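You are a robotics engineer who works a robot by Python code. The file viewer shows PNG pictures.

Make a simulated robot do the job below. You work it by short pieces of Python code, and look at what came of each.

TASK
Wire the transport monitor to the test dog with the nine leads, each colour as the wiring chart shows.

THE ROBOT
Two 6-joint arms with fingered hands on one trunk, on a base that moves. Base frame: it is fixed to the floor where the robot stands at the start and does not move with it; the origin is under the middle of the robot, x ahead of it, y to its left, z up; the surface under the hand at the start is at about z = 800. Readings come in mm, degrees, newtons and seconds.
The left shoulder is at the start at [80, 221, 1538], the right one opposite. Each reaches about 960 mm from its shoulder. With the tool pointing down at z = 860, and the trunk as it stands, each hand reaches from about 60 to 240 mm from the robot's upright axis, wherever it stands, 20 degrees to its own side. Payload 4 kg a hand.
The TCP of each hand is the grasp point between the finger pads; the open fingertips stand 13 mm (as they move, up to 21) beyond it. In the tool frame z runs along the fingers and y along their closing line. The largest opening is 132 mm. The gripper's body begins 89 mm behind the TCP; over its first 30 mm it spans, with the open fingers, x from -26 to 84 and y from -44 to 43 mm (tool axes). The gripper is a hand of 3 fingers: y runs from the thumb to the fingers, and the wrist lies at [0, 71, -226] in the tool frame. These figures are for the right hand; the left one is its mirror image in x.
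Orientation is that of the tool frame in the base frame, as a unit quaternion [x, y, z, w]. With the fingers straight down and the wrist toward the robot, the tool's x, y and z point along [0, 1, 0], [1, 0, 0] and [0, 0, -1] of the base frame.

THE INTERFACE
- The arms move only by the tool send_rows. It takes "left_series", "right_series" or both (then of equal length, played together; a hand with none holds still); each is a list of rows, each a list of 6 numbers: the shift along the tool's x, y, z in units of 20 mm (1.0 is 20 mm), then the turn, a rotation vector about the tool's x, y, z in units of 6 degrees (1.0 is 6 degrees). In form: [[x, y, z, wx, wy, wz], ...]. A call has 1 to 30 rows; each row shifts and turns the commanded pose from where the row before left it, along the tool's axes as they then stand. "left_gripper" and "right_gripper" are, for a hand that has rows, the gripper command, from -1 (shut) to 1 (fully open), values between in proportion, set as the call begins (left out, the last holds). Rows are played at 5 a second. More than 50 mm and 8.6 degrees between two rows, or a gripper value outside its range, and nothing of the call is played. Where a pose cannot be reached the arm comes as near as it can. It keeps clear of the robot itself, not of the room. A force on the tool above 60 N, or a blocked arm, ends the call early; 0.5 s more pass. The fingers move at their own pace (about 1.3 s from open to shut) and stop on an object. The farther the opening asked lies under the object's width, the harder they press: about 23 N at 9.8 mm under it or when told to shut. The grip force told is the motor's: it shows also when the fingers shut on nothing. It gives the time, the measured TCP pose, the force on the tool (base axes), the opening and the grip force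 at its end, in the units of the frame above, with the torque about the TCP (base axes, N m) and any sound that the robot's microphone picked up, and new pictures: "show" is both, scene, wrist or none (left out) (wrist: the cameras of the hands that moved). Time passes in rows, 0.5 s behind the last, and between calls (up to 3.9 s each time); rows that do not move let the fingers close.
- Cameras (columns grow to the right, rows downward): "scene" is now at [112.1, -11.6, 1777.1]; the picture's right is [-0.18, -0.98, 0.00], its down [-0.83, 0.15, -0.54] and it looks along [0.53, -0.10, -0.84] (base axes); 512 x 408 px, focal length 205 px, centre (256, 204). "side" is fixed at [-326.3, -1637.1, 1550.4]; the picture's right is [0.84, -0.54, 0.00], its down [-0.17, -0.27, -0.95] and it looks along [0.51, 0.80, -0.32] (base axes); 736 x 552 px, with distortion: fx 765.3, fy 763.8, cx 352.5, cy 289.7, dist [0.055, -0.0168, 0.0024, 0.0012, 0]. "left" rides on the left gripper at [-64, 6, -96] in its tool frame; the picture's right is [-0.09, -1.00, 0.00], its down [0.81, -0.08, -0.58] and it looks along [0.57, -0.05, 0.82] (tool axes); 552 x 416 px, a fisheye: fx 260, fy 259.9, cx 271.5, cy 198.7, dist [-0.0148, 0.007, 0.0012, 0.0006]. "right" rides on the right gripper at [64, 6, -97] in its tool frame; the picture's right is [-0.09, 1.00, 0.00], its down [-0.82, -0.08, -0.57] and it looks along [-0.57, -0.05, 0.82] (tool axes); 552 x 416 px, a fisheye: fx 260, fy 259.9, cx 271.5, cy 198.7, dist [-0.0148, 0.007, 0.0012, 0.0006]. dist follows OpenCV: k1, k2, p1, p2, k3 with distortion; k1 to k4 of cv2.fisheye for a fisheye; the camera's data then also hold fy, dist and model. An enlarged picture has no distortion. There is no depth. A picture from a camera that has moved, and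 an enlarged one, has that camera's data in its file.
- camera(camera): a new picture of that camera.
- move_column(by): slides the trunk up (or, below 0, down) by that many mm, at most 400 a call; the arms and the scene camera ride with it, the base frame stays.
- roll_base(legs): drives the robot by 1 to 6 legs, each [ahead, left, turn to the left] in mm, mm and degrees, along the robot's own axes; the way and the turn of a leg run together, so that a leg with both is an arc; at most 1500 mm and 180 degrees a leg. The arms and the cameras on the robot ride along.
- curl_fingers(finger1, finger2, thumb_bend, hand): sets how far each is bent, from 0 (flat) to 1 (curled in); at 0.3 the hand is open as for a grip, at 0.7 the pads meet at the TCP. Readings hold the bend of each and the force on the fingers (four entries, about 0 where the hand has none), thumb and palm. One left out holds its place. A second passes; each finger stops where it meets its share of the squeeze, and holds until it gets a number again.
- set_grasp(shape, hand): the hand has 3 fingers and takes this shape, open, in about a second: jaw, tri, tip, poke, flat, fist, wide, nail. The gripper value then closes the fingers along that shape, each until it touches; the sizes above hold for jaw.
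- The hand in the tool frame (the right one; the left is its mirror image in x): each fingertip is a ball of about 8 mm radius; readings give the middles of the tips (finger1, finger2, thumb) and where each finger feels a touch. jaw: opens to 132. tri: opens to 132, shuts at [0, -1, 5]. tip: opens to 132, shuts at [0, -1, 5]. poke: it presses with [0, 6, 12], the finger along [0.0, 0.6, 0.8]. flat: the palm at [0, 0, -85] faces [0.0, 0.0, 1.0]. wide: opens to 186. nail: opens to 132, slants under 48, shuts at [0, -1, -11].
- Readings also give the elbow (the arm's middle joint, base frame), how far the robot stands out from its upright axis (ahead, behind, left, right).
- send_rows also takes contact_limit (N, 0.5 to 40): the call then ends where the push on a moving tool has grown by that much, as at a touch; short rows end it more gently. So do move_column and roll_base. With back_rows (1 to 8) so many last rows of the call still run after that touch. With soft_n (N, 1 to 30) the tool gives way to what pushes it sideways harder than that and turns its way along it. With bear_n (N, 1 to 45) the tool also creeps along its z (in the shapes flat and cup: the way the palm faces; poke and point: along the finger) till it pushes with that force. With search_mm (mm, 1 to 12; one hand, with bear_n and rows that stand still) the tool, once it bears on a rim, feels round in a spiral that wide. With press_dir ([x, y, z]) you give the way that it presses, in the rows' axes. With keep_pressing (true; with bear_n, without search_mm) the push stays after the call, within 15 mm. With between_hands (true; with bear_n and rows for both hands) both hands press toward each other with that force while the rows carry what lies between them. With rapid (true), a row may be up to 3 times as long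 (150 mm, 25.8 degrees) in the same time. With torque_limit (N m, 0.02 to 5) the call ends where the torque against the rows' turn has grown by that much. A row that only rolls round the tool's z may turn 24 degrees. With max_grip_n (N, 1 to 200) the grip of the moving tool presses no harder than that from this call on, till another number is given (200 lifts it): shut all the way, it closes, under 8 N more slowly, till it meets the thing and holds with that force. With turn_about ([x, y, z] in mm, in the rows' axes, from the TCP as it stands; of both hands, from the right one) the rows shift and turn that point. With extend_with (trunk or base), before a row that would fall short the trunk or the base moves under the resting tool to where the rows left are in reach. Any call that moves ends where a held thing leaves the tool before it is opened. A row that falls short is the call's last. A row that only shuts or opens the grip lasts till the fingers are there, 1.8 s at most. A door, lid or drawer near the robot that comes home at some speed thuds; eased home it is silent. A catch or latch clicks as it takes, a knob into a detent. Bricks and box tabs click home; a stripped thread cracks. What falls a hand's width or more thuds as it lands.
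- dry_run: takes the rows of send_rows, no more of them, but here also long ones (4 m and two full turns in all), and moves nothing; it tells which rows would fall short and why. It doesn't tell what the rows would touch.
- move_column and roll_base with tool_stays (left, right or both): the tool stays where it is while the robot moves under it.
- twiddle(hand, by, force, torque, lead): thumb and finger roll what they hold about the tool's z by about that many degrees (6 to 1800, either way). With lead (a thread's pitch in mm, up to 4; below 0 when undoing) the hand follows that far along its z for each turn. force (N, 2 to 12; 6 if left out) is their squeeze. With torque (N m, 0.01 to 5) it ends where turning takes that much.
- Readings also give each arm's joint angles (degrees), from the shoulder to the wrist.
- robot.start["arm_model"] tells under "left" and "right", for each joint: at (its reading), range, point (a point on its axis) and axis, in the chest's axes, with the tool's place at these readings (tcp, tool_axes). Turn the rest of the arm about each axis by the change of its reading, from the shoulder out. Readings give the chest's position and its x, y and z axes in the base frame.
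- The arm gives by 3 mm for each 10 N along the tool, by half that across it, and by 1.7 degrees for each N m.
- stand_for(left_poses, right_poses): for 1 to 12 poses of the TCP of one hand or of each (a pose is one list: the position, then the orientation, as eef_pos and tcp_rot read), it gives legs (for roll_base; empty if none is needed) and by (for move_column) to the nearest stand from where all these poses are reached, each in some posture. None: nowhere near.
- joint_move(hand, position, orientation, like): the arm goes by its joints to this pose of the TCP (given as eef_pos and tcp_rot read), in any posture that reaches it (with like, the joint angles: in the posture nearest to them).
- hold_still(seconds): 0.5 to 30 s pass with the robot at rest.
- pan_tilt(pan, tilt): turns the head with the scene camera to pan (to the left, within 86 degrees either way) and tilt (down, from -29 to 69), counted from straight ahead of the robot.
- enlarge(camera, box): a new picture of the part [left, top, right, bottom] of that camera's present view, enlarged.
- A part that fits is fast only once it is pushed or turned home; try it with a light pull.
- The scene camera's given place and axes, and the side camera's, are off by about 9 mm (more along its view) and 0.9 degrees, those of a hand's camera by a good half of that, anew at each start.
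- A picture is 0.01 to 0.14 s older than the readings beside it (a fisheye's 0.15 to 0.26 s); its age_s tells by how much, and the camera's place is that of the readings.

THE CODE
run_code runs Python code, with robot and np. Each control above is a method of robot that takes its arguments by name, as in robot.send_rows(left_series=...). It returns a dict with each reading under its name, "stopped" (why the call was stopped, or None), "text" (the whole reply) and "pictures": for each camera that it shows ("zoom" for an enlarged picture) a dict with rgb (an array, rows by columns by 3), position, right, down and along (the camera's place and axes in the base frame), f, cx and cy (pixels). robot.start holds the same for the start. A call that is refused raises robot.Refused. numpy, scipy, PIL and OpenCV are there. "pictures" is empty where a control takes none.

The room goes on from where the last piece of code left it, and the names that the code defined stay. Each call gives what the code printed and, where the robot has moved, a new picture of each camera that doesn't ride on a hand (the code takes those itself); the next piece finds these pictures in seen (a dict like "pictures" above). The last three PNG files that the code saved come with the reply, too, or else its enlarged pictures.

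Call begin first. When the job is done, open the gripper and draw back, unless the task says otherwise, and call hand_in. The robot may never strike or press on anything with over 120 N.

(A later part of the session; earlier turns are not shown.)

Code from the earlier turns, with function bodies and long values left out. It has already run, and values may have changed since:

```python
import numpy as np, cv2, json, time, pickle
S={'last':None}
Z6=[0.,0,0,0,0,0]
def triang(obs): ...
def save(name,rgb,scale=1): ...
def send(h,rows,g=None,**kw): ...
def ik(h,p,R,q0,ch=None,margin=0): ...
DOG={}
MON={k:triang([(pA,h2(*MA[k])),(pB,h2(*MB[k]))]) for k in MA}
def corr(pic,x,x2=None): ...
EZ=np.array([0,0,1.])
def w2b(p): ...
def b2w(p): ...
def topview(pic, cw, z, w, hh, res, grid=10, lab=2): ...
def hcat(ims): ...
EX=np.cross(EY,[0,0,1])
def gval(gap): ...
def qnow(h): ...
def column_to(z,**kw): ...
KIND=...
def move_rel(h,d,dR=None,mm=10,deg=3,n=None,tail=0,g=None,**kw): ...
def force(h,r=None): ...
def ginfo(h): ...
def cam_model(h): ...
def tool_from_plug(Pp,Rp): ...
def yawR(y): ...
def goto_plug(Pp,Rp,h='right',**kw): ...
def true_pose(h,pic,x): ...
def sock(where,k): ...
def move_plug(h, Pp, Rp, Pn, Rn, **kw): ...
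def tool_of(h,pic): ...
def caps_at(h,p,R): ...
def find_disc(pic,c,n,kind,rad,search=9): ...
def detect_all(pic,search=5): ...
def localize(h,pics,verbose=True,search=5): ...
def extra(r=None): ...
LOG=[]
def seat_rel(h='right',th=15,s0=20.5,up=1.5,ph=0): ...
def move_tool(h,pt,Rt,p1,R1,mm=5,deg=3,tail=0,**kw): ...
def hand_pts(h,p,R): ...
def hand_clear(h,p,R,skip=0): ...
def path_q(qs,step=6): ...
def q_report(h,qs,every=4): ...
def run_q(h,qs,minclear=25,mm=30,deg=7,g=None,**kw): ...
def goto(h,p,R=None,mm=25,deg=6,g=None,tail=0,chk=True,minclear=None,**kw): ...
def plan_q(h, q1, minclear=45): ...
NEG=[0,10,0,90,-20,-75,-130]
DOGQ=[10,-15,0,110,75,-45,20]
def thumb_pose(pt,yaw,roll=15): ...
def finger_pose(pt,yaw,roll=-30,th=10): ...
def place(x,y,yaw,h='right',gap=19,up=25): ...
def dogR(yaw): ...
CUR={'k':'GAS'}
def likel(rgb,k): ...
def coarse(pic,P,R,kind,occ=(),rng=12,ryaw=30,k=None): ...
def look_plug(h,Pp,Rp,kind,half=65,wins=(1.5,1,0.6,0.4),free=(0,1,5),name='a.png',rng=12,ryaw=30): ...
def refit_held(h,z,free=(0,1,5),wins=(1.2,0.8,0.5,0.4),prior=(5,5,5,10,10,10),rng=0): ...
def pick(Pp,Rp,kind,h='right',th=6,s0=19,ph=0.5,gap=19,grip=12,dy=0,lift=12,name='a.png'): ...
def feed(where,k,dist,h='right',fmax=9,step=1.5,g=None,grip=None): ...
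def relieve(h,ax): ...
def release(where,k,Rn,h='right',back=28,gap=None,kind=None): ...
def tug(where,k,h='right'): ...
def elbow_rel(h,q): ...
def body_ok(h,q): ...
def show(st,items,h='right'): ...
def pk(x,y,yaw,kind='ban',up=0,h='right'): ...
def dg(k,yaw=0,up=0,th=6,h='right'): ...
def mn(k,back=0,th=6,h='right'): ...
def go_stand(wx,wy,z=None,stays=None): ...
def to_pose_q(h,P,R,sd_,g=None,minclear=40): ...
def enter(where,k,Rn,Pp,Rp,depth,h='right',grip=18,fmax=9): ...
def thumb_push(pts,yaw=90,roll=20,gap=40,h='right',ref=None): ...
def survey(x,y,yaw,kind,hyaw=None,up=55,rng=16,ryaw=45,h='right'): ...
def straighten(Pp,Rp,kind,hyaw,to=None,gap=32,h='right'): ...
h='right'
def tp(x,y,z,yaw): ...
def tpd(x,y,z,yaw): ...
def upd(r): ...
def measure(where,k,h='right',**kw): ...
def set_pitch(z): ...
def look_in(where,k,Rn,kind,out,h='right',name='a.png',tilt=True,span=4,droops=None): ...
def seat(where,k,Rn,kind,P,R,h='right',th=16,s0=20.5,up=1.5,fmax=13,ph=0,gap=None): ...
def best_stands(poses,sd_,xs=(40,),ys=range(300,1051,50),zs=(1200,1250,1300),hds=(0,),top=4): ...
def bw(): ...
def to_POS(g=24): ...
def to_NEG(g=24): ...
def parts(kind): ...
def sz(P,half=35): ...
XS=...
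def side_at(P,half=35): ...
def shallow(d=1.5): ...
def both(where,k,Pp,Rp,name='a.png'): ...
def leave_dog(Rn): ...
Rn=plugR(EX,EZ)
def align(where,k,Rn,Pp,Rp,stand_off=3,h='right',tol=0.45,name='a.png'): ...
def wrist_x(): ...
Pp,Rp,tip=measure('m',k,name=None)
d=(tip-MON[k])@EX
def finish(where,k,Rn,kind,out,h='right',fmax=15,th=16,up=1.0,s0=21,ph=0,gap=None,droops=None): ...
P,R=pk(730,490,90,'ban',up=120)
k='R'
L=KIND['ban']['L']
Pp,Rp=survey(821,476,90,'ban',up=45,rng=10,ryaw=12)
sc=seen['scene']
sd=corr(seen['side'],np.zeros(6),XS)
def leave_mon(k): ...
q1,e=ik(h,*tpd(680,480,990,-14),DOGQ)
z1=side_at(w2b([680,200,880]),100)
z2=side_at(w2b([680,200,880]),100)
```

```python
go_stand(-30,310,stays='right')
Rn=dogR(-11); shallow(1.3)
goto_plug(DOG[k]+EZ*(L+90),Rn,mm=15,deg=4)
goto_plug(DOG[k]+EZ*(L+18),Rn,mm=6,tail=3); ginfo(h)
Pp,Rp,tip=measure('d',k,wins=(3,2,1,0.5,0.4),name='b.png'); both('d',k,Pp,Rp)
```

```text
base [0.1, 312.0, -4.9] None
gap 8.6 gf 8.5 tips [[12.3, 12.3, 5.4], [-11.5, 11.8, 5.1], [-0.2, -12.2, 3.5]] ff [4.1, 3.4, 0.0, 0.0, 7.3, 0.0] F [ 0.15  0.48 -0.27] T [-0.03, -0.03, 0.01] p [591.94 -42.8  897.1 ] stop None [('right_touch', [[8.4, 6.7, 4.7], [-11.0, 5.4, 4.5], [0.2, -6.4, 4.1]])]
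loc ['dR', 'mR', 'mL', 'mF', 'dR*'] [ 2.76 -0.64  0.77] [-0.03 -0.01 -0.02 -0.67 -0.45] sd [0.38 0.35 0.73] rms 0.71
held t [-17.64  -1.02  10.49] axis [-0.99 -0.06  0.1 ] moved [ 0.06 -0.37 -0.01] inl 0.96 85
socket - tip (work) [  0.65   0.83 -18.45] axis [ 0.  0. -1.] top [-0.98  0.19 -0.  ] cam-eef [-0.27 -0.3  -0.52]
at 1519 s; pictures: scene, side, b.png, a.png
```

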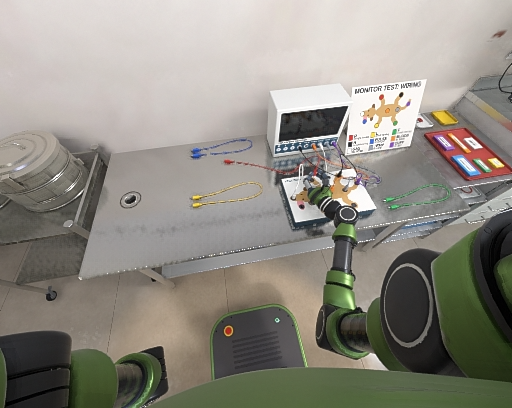

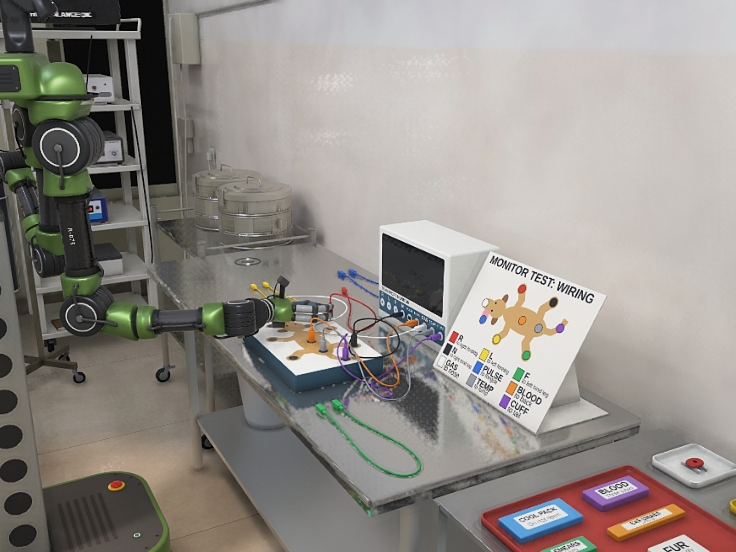

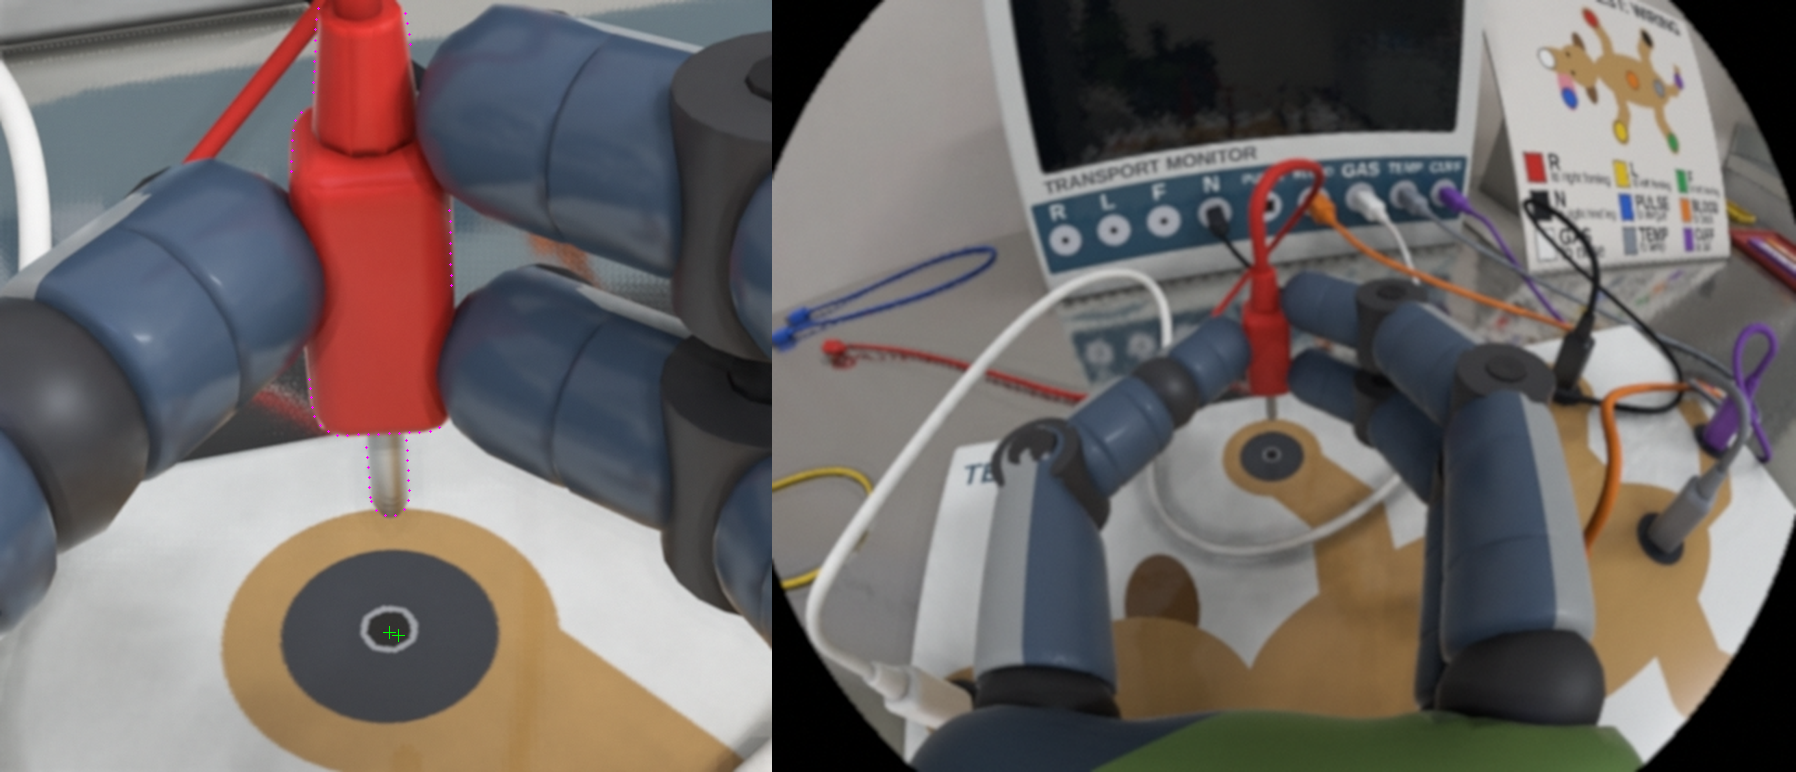

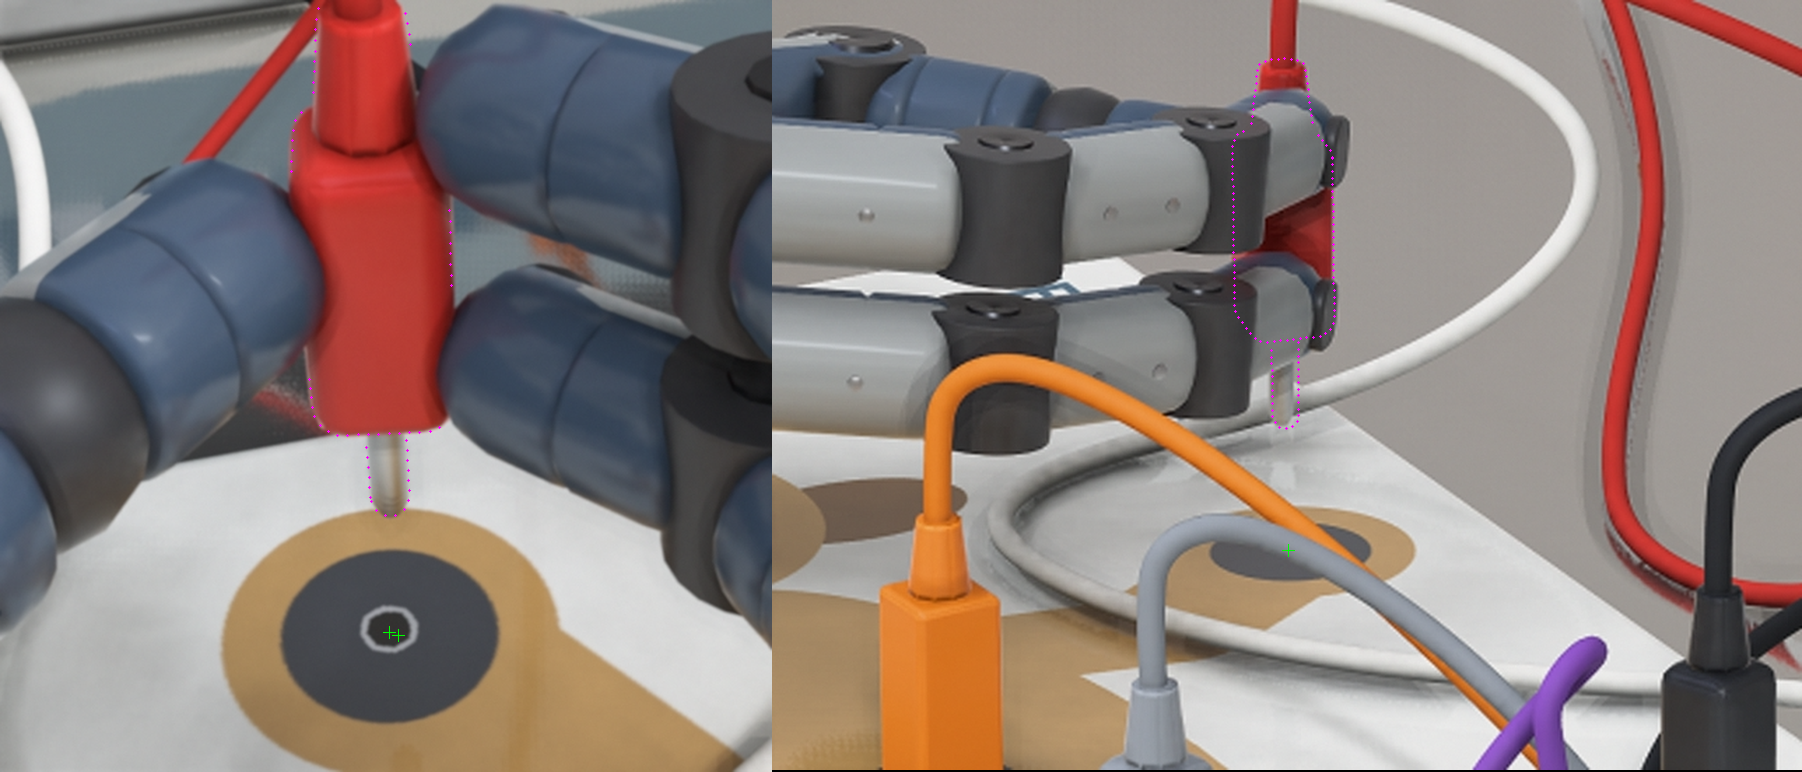

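```python
Pp,Rp,tip=enter('d',k,Rn,Pp,Rp,depth=7,grip=16,fmax=7)
```

```text
loc ['dR', 'mR', 'mL', 'mF', 'dR*'] [ 2.17 -0.43  1.67] [-0.03 -0.04  0.   -0.5  -0.48] sd [0.42 0.34 0.76] rms 0.66
held t [-17.81  -0.58  10.51] axis [-0.99 -0.06  0.1 ] moved [-0.17  0.43  0.02] inl 0.85 82
socket - tip (work) [-0.34 -0.06 -2.36] axis [-0.01 -0.   -1.  ] top [-0.98  0.18  0.01] cam-eef [ 0.52 -0.45 -0.08]
feed (mm, axial N, side N) [(1.5, 0.1, 0.2), (3.0, -0.1, 0.4), (4.5, 0.1, 0.2), (np.float64(5.9), 0.5, 0.4)]
loc ['mF', 'dR*'] [3.36 1.06 1.42] [ 0.01 -0.05 -0.01 -0.2  -0.05] sd [0.75 0.36 0.95] rms 0.93
held t [-17.36  -0.86  10.46] axis [-0.99 -0.06  0.1 ] moved [ 0.45 -0.28 -0.05] inl 0.79 87
socket - tip (work) [-0.74  0.03  3.44] axis [-0.01  0.   -1.  ] top [-0.98  0.19  0.01] cam-eef [ 1.91 -1.1  -0.21]
feed (mm, axial N, side N) [(1.5, 2.0, 0.1), (3.0, 3.0, 0.1), (4.5, 3.2, 0.3), (np.float64(5.6), 3.3, 0.7)]
gap 9.1 gf 16.2 tips [[11.8, 11.4, 4.4], [-11.7, 10.8, 4.9], [-0.6, -11.8, 3.2]] ff [8.8, 6.2, 0.0, 0.0, 15.3, 0.0] F [-0.11  0.69  3.27] T [-0.03, -0.04, -0.01] p [592.76 -42.93 871.3 ] stop None [('right_touch', [[9.6, 7.0, 4.9], [-11.1, 6.0, 5.5], [-0.2, -5.7, 4.0]])]
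loc ['mF', 'dR*'] [ 3.15 -0.53  1.78] [-0.02 -0.04 -0.04 -0.25 -0.09] sd [0.81 0.36 0.97] rms 0.91
held t [-17.18  -1.34  10.44] axis [-0.99 -0.08  0.15] moved [ 0.17 -0.48 -0.02] inl 0.81 79
socket - tip (work) [-1.92  0.24  8.63] axis [ 0.04  0.01 -1.  ] top [-0.98  0.19 -0.04] cam-eef [ 0.99 -0.12 -2.19]
at 1530 s; pictures: scene, side, a.png
```

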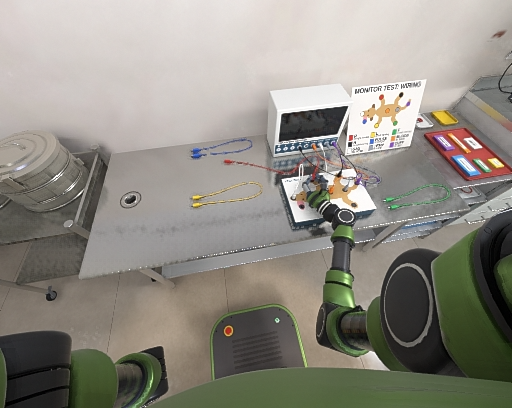

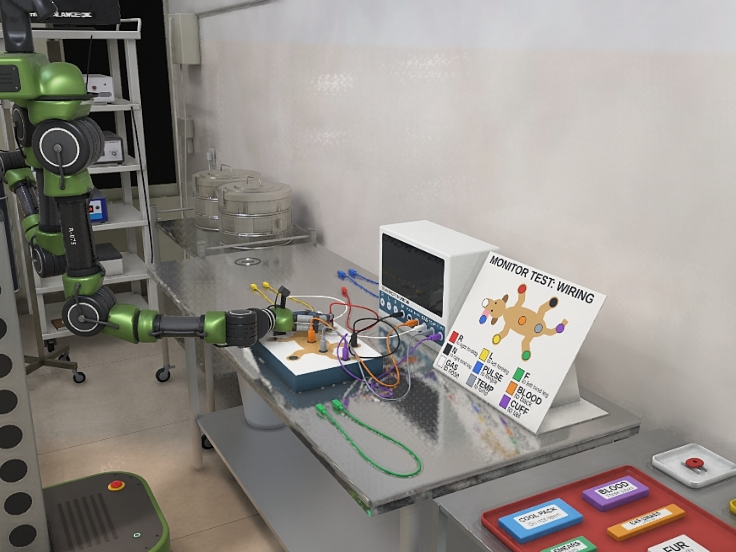

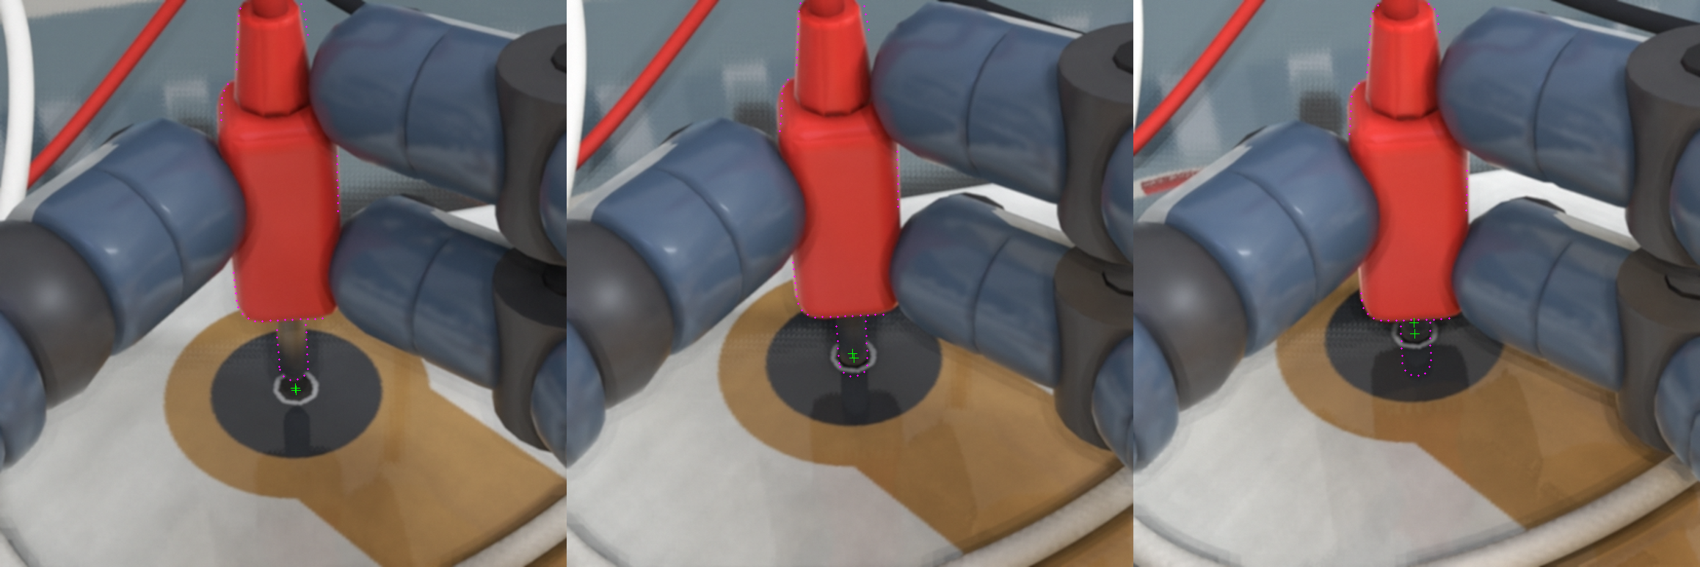

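```python
out=finish('d',k,Rn,'ban',out=6.5,fmax=15)
```

```text
loc ['mF', 'dR*'] [ 3.59 -0.28  1.01] [-0.02  0.   -0.07 -0.56 -0.38] sd [0.99 0.43 0.96] rms 1.01
[(0, 0.82, 6.6)]
stands off 6.57 side 0.43 roll -2 droop 0 yaw -1.7 inl 0.82
loc ['mR', 'mL', 'mF', 'mPULSE', 'dR*'] [ 1.86 -0.51  1.18] [ 0.01 -0.01 -0.09 -0.48 -0.34] sd [0.49 0.33 0.73] rms 0.59
gap 18.1 gf 0.0 tips [[12.4, 17.0, 5.6], [-11.9, 17.3, 4.9], [-0.5, -17.7, 4.3]] ff [0.0, 0.1, 0.1, 0.0, 0.1, 0.0] F [ 0.14 -0.38 -0.13] T [-0.02, 0.0, 0.01] p [596.45 -42.7  874.4 ] stop None []
gap 7.9 gf 19.9 tips [[11.9, 11.4, 5.0], [-12.7, 13.5, 5.7], [0.2, -9.6, 2.8]] ff [7.7, 10.6, 0.0, 0.0, 17.7, 0.1] F [ 0.25 -0.51  0.25] T [-0.03, -0.02, 0.02] p [596.57 -42.89 874.5 ] stop None [('right_touch', [[8.1, 7.0, 4.8], [-11.6, 6.9, 4.5], [-0.3, -4.9, 4.6]])]
feed (mm, axial N, side N) [(1.5, 3.5, 0.2), (3.0, 5.5, 1.2), (4.5, 8.5, 1.6), (6.0, 9.0, 1.7), (7.5, 10.9, 2.2), (9.0, 13.3, 1.7), (10.5, 14.3, 2.1), (12.0, 15.6, 1.3)]
gap 7.8 gf 20.0 tips [[11.9, 11.4, 5.0], [-12.2, 12.4, 6.0], [0.1, -10.9, 2.2]] ff [12.7, 10.9, 0.0, 0.1, 19.3, 0.0] F [ 1.06 -0.82 15.55] T [-0.15, 0.0, -0.02] p [598.05 -43.77 870.2 ] stop None [('right_touch', [[8.1, 7.9, 4.5], [-10.9, 7.4, 5.0], [0.2, -5.4, 4.5]])]
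loc ['mR', 'mL', 'mF', 'dR*'] [2.9  1.01 1.08] [ 0.   -0.03 -0.01 -0.31 -0.19] sd [0.66 0.36 0.87] rms 0.72
[(0, 0.77, 4.0)]
stands off 4.02 side 0.22 roll -4 droop 0 yaw -0.6 inl 0.77
sounds []
at 1559 s; pictures: scene, side, a.png
```

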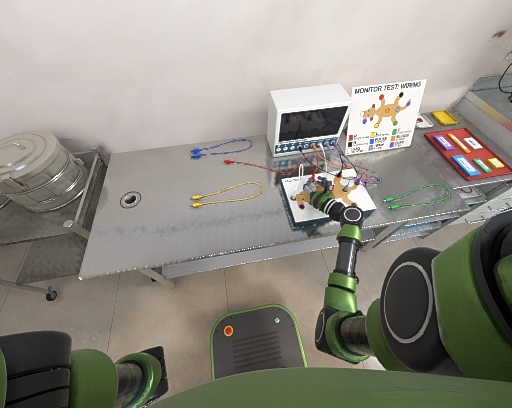

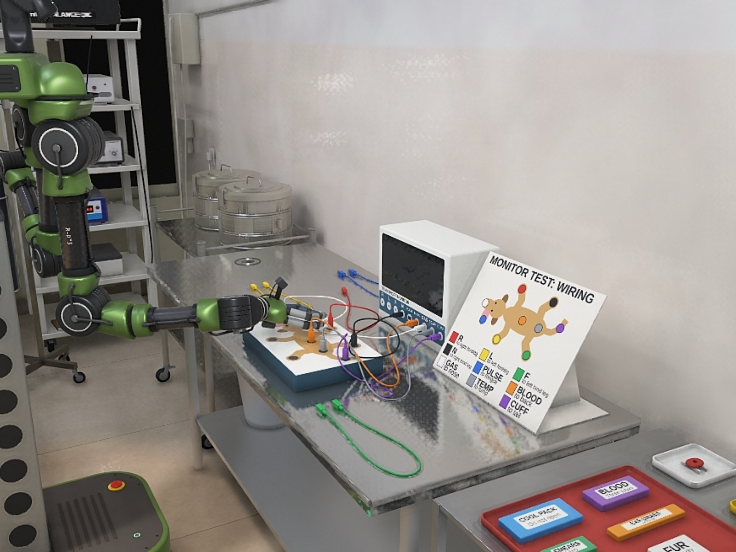

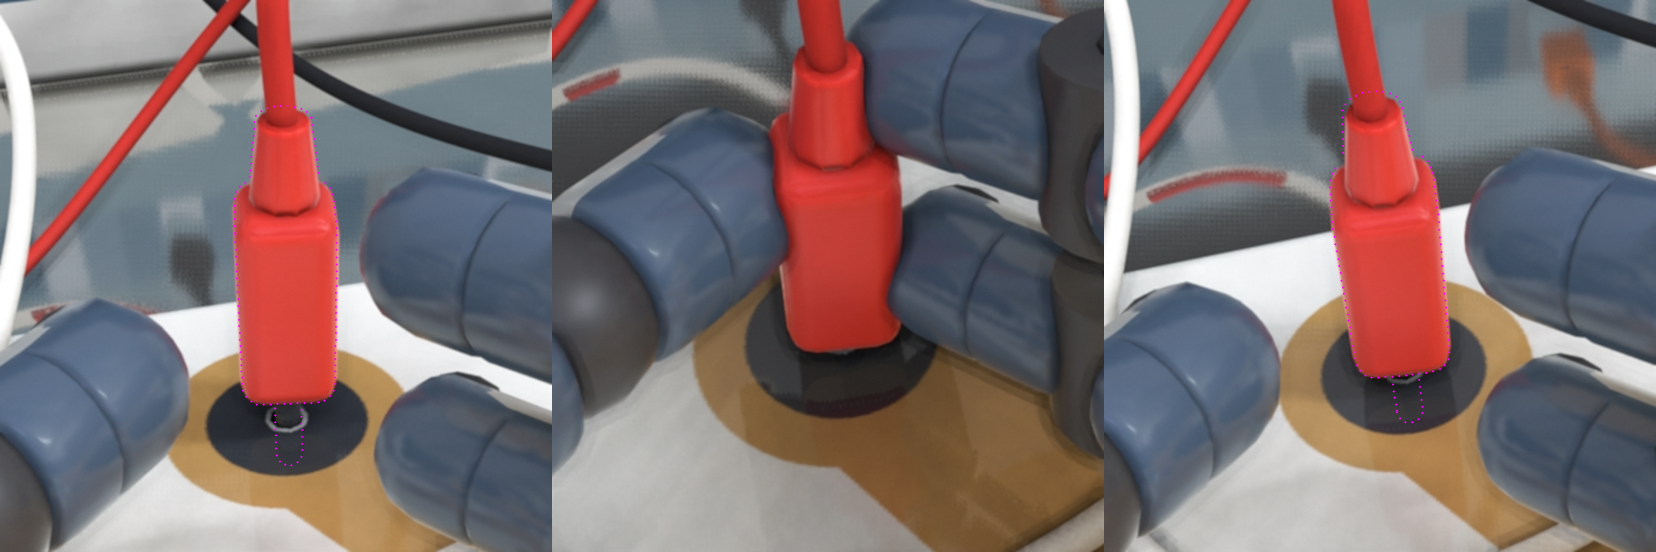

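```python
def feed(where,k,dist,h='right',fmax=9,step=1.5,g=None,grip=None):
    Sx,ax=sock(where,k); done=0; out=[]; lim=fmax; snapped=None
    if grip: send(h,[Z6]*2,g=-1,max_grip_n=grip)
    while done<dist-1e-6:
        s=min(step,dist-done); r=move_rel(h,ax*s,mm=1,tail=3); done+=s; F=force(h); f=-F@ax
        out.append((round(float(done),1),round(float(f),1),round(float(np.linalg.norm(F+f*ax)),1)))
        if any('snap' in e for e in extra(r)): snapped=done; out.append('snap')
        elif snapped is not None and done>=snapped+2.9 and f>max(15,min(o[1] for o in out[out.index('snap')-1:] if o!='snap')+5): break
        if f>fmax or r['stopped'] or any('leant' in e for e in extra(r)): break
    print('feed (mm, axial N, side N)',out); return done,f
P,R,out=look_in('d',k,Rn,'ban',4,h,name=None); n0=len(LOG)
seat('d',k,Rn,'ban',P,R,h,th=16,s0=21,up=1.0,fmax=23)
release('d',k,Rn,h,kind='ban')
P,R,out=look_in('d',k,Rn,'ban',0,h,name=None,tilt=False)
hcat([S['seatim'],S['im'].resize((552,552))]).save('a.png'); print(LOG[n0:])
```

```text
loc ['mR', 'mL', 'mF', 'dR*'] [2.86 0.99 1.08] [ 0.   -0.03 -0.01 -0.31 -0.18] sd [0.66 0.36 0.87] rms 0.71
[(0, 0.77, 4.0)]
stands off 4.03 side 0.19 roll -4 droop 0 yaw -0.7 inl 0.77
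loc ['mR', 'mL', 'mF', 'dR*'] [ 3.02 -1.29  1.97] [-0.04 -0.05 -0.04 -0.21 -0.12] sd [0.64 0.33 0.93] rms 0.84
gap 19.7 gf 0.1 tips [[12.0, 16.6, 4.8], [-12.2, 16.9, 5.5], [0.4, -18.8, 4.1]] ff [0.1, 0.0, 0.0, 0.0, 0.1, 0.1] F [0.06 0.25 0.03] T [0.02, 0.01, -0.02] p [596.15 -43.84 874.1 ] stop None []
gap 7.5 gf 14.2 tips [[12.1, 8.3, 5.4], [-12.0, 10.5, 6.4], [-0.2, -12.9, 3.6]] ff [5.8, 7.6, 0.0, 0.0, 12.5, 0.1] F [-0.03 -0.33  0.13] T [-0.06, 0.04, -0.05] p [596.17 -44.03 874.1 ] stop None [('right_touch', [[8.2, 4.3, 3.6], [-11.9, 6.0, 5.7], [-0.7, -7.4, 2.6]])]
NOTE ['heard: snap']
feed (mm, axial N, side N) [(1.5, 3.0, 1.0), (3.0, 4.7, 1.1), (4.5, 6.9, 1.3), (6.0, 9.0, 1.3), (7.5, 11.8, 1.5), (9.0, 9.7, 1.1), 'snap', (10.5, 10.5, 1.7), (12.0, 12.3, 1.2), (13.5, 14.6, 1.6), (15.0, 16.4, 1.7)]
gap 7.8 gf 20.2 tips [[12.1, 8.3, 5.4], [-11.7, 10.8, 5.2], [-0.4, -12.0, 3.0]] ff [12.1, 11.0, 0.0, 0.0, 18.7, 0.0] F [ 1.19 -1.15 16.38] T [-0.06, -0.04, -0.01] p [595.23 -43.62 868.7 ] stop None [('right_touch', [[9.0, 4.1, 5.4], [-11.4, 5.8, 5.5], [-0.1, -6.2, 2.9]])]
loc ['mR', 'mL', 'mF', 'dR*'] [3.29 0.15 1.35] [-0.01 -0.03 -0.04 -0.33 -0.23] sd [0.71 0.35 0.9 ] rms 0.79
[(0, 0.64, 0.1)]
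stands off 0.12 side -0.12 roll -13 droop 0 yaw -1.6 inl 0.64
[(1571.2, ['heard: snap'])]
at 1583 s; pictures: scene, side, a.png
```

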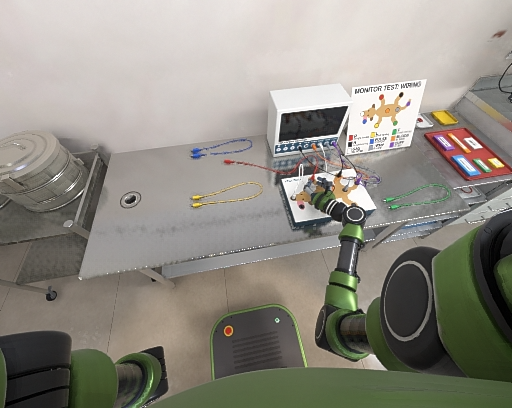

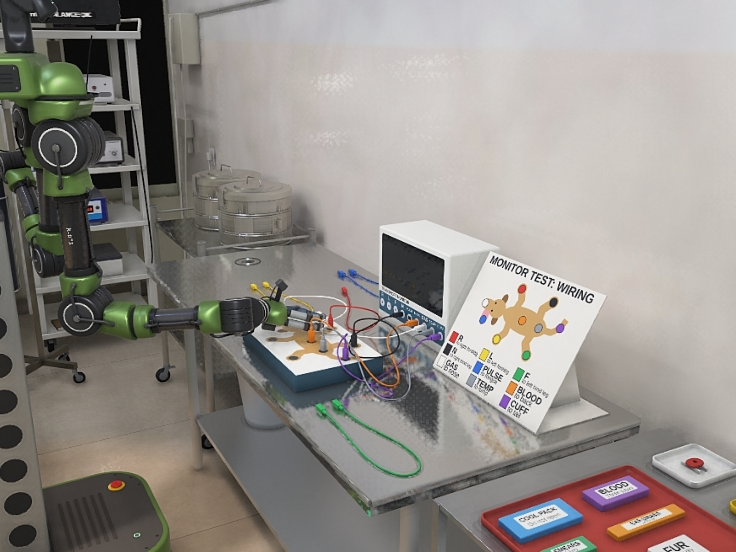

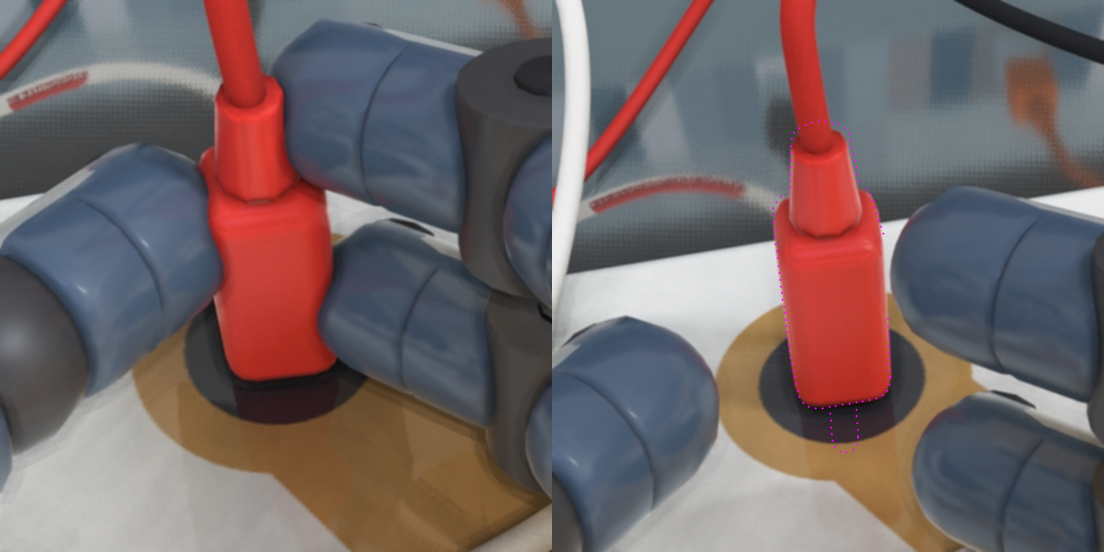

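```python
move_rel(h,EZ*60+Rn[:,2]*4,mm=10); move_rel(h,EZ*60+Rn[:,2]*30,mm=15,tail=1); print(force(h))
sc=robot.camera(camera='scene')['pictures']['scene']; topview(sc,(700,200),802,800,600,0.8,50,2).save('c.png')
save('b.png',side_at(w2b([680,80,860]),90)['rgb'],1.4)
to_NEG()
```

```text
[ 0.1 -0.6 -0.2]
plan clear 139
q [ -33.2   24.6    0.   119.1  -20.4 -107.3 -151.7] min clear 137
at 1599 s; pictures: scene, side, c.png, b.png
```

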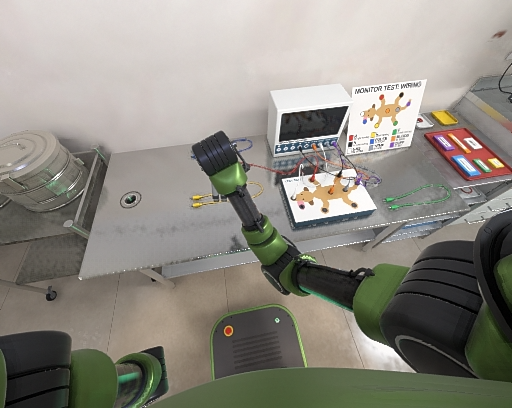

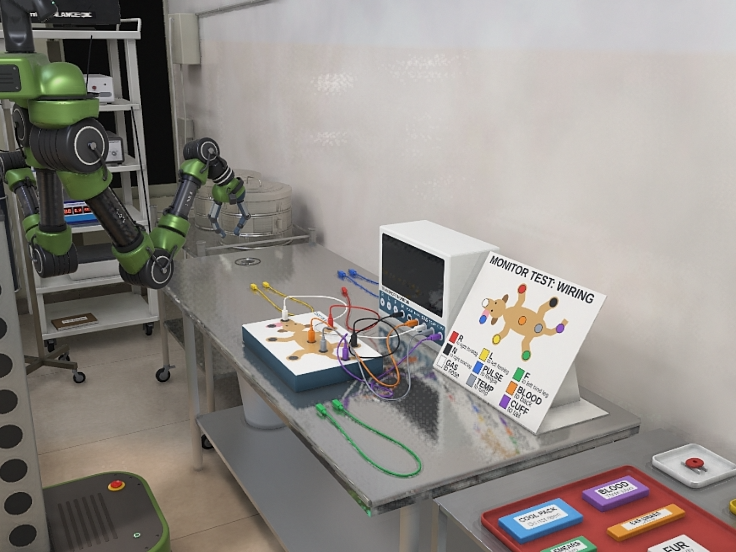

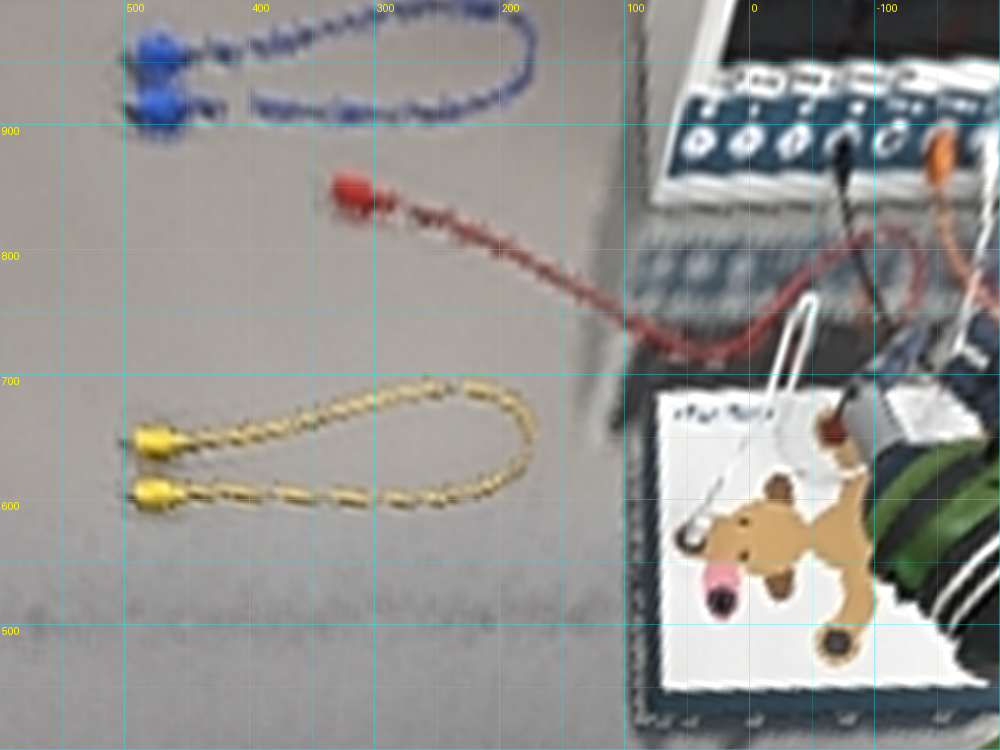

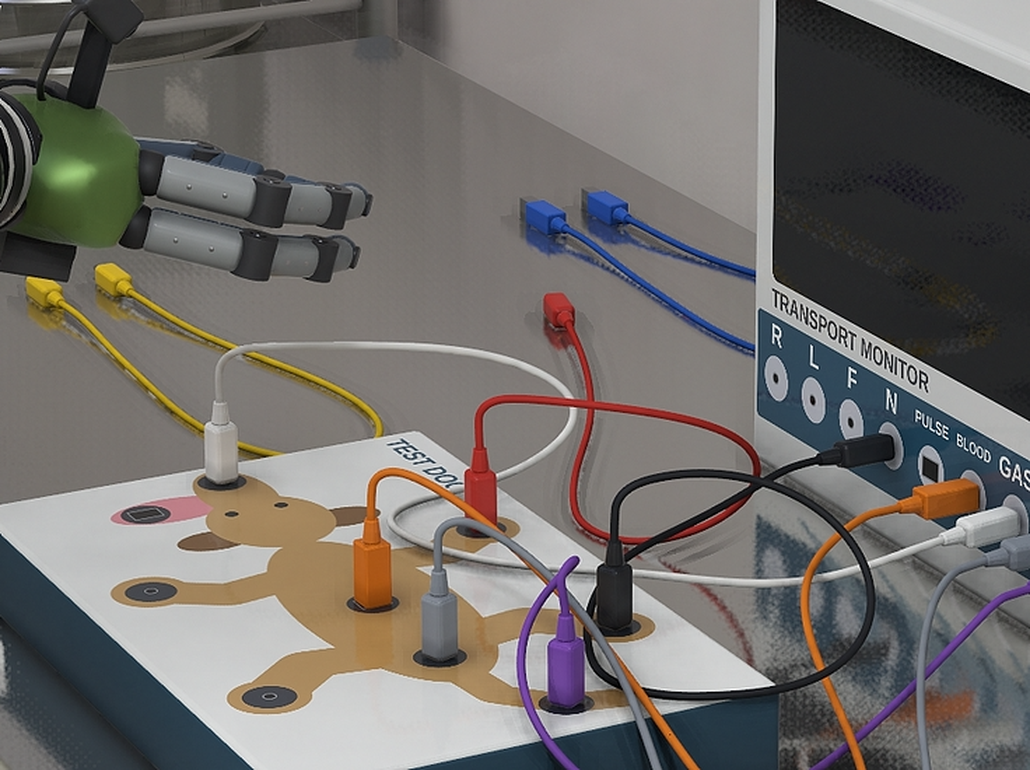

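```python
best_stands([pk(820,335,72),pk(820,335,72,up=60),pk(790,450,72,up=90)],NEG,xs=(70,),ys=range(200,700,50),top=3)
go_stand(70,380)
P,R=pk(720,340,70,'ban',up=130); goto(h,P,R); column_to(1270,tool_stays='right')
Pp,Rp=survey(820,335,72,'ban',up=55,rng=18,ryaw=24)
```

```text
(31, 99, 70, 300, 1200, 0, array([ -22.,   47.,   60.,  -21.,  -73., -138.]))
    (28, 133, 70, 300, 1250, 0, array([ -22.,   46.,   54.,  -22.,  -67., -135.]))
    (28, 132, 70, 350, 1250, 0, array([ -18.,   42.,   61.,  -19.,  -68., -141.]))
base [107.4, 375.2, -4.9] None
chest [106.5, 374.4, 1269.8] None
plug [824.  326.9 806. ] yaw 75.4 score 0.7 inl 0.96 170 cam-eef [-1.09  1.78  0.23]
at 1606 s; pictures: scene, side, a.png
```

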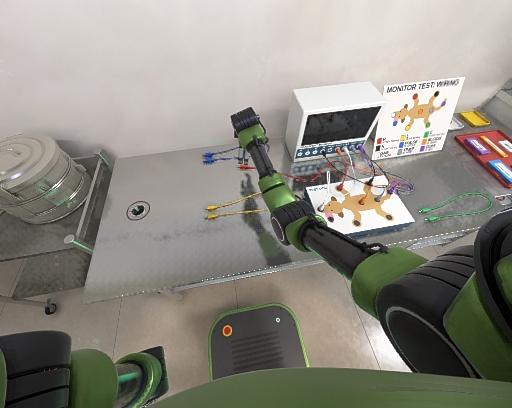

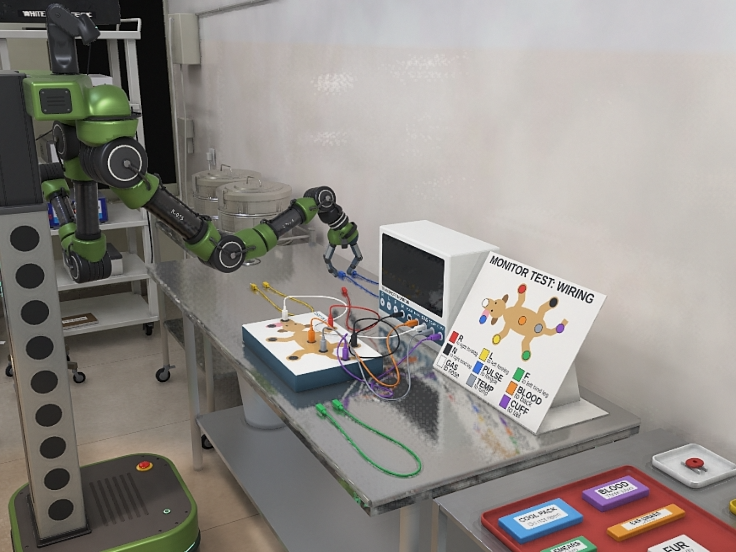

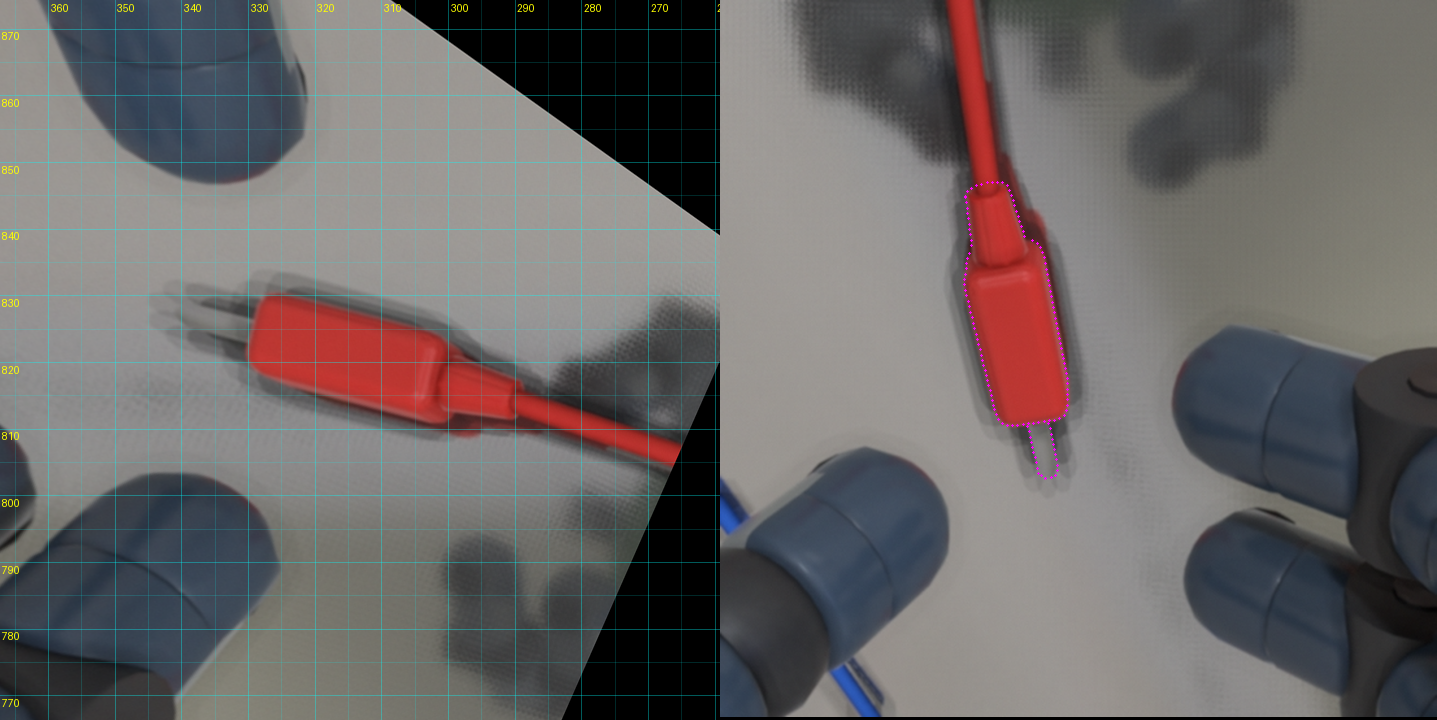

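```python
pick(Pp,Rp,'ban',s0=17.5,name='b.png')
goto_plug(w2b([815,350,860]),yawR(75),mm=12,deg=4)
goto_plug(w2b([790,490,870]),yawR(70),mm=12,deg=4); ginfo(h)
z1=side_at(w2b([700,200,860]),110)
goto_plug(w2b([790,400,860]),yawR(25),mm=12,deg=4)
goto_plug(w2b([780,220,870]),yawR(5),mm=12,deg=4)
go_stand(45,330,stays='right'); column_to(1300,tool_stays='right')
goto_plug(w2b([765,80,880]),yawR(0),mm=12,deg=4,tail=2); ginfo(h)
z2=side_at(w2b([700,100,860]),110)
hcat([z1['rgb'],z2['rgb']]).save('a.png')
```

```text
plug [824.86 326.79 806.  ] yaw 75.5 score 0.81 inl 0.97 166 cam-eef [0.25 0.76 0.82]
gap 19.7 gf 0.1 tips [[11.7, 16.9, 5.1], [-12.5, 18.0, 5.2], [0.0, -19.5, 3.8]] ff [0.1, 0.0, 0.0, 0.1, 0.0, 0.0] F [0.29 0.28 1.32] T [0.02, -0.01, 0.01] p [821.22 309.29 816.9 ] stop None []
gap 9.0 gf 11.9 tips [[11.3, 13.2, 4.7], [-11.9, 12.2, 4.9], [-0.4, -12.1, 3.9]] ff [6.6, 5.2, 0.0, 0.0, 11.1, 0.0] F [-0.24  0.01  0.75] T [-0.03, -0.02, -0.02] p [821.22 309.29 816.8 ] stop None [('right_touch', [[10.9, 8.6, 5.2], [-10.7, 6.9, 5.5], [0.1, -4.1, 4.0]])]
held t [-17.    -0.06  11.64] axis [-0.99 -0.04  0.1 ] moved [-0.17 -0.31  0.02] inl 0.81 101
gap 9.0 gf 11.9 tips [[11.3, 13.2, 4.7], [-11.9, 12.2, 4.9], [-0.4, -12.1, 3.9]] ff [6.0, 5.1, 0.0, 0.0, 11.1, 0.0] F [ 0.24 -0.35 -0.08] T [-0.04, 0.02, -0.01] p [820.57 308.63 827.  ] stop None [('right_touch', [[10.9, 7.0, 5.1], [-10.6, 7.0, 5.6], [0.7, -4.9, 4.5]])]
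held t [-17.05  -0.06  11.64] axis [-0.99 -0.04  0.1 ] moved [-0.05 -0.    0.01] inl 0.76 101
gap 8.9 gf 12.3 tips [[11.3, 13.2, 4.7], [-11.9, 12.2, 4.9], [-0.4, -12.1, 3.9]] ff [5.8, 6.4, 0.0, 0.0, 12.3, 0.0] F [-0.3  -0.03 -0.5 ] T [0.03, -0.02, 0.0] p [783.36 471.19 877.9 ] stop None [('right_touch', [[10.9, 6.7, 4.4], [-11.6, 6.2, 5.5], [-0.9, -5.3, 4.5]])]
base [68.2, 320.4, -5.0] None
chest [72.1, 323.7, 1298.4] None
gap 9.2 gf 12.1 tips [[11.3, 13.2, 4.7], [-11.9, 12.2, 4.9], [-0.4, -12.1, 3.9]] ff [5.8, 5.6, 0.0, 0.0, 11.3, 0.0] F [-0.21 -0.55  0.59] T [0.02, 0.02, -0.01] p [746.15  78.91 891.  ] stop None [('right_touch', [[10.4, 7.2, 5.1], [-10.6, 5.4, 3.9], [0.5, -6.3, 3.4]])]
at 1633 s; pictures: scene, side, b.png, a.png
```

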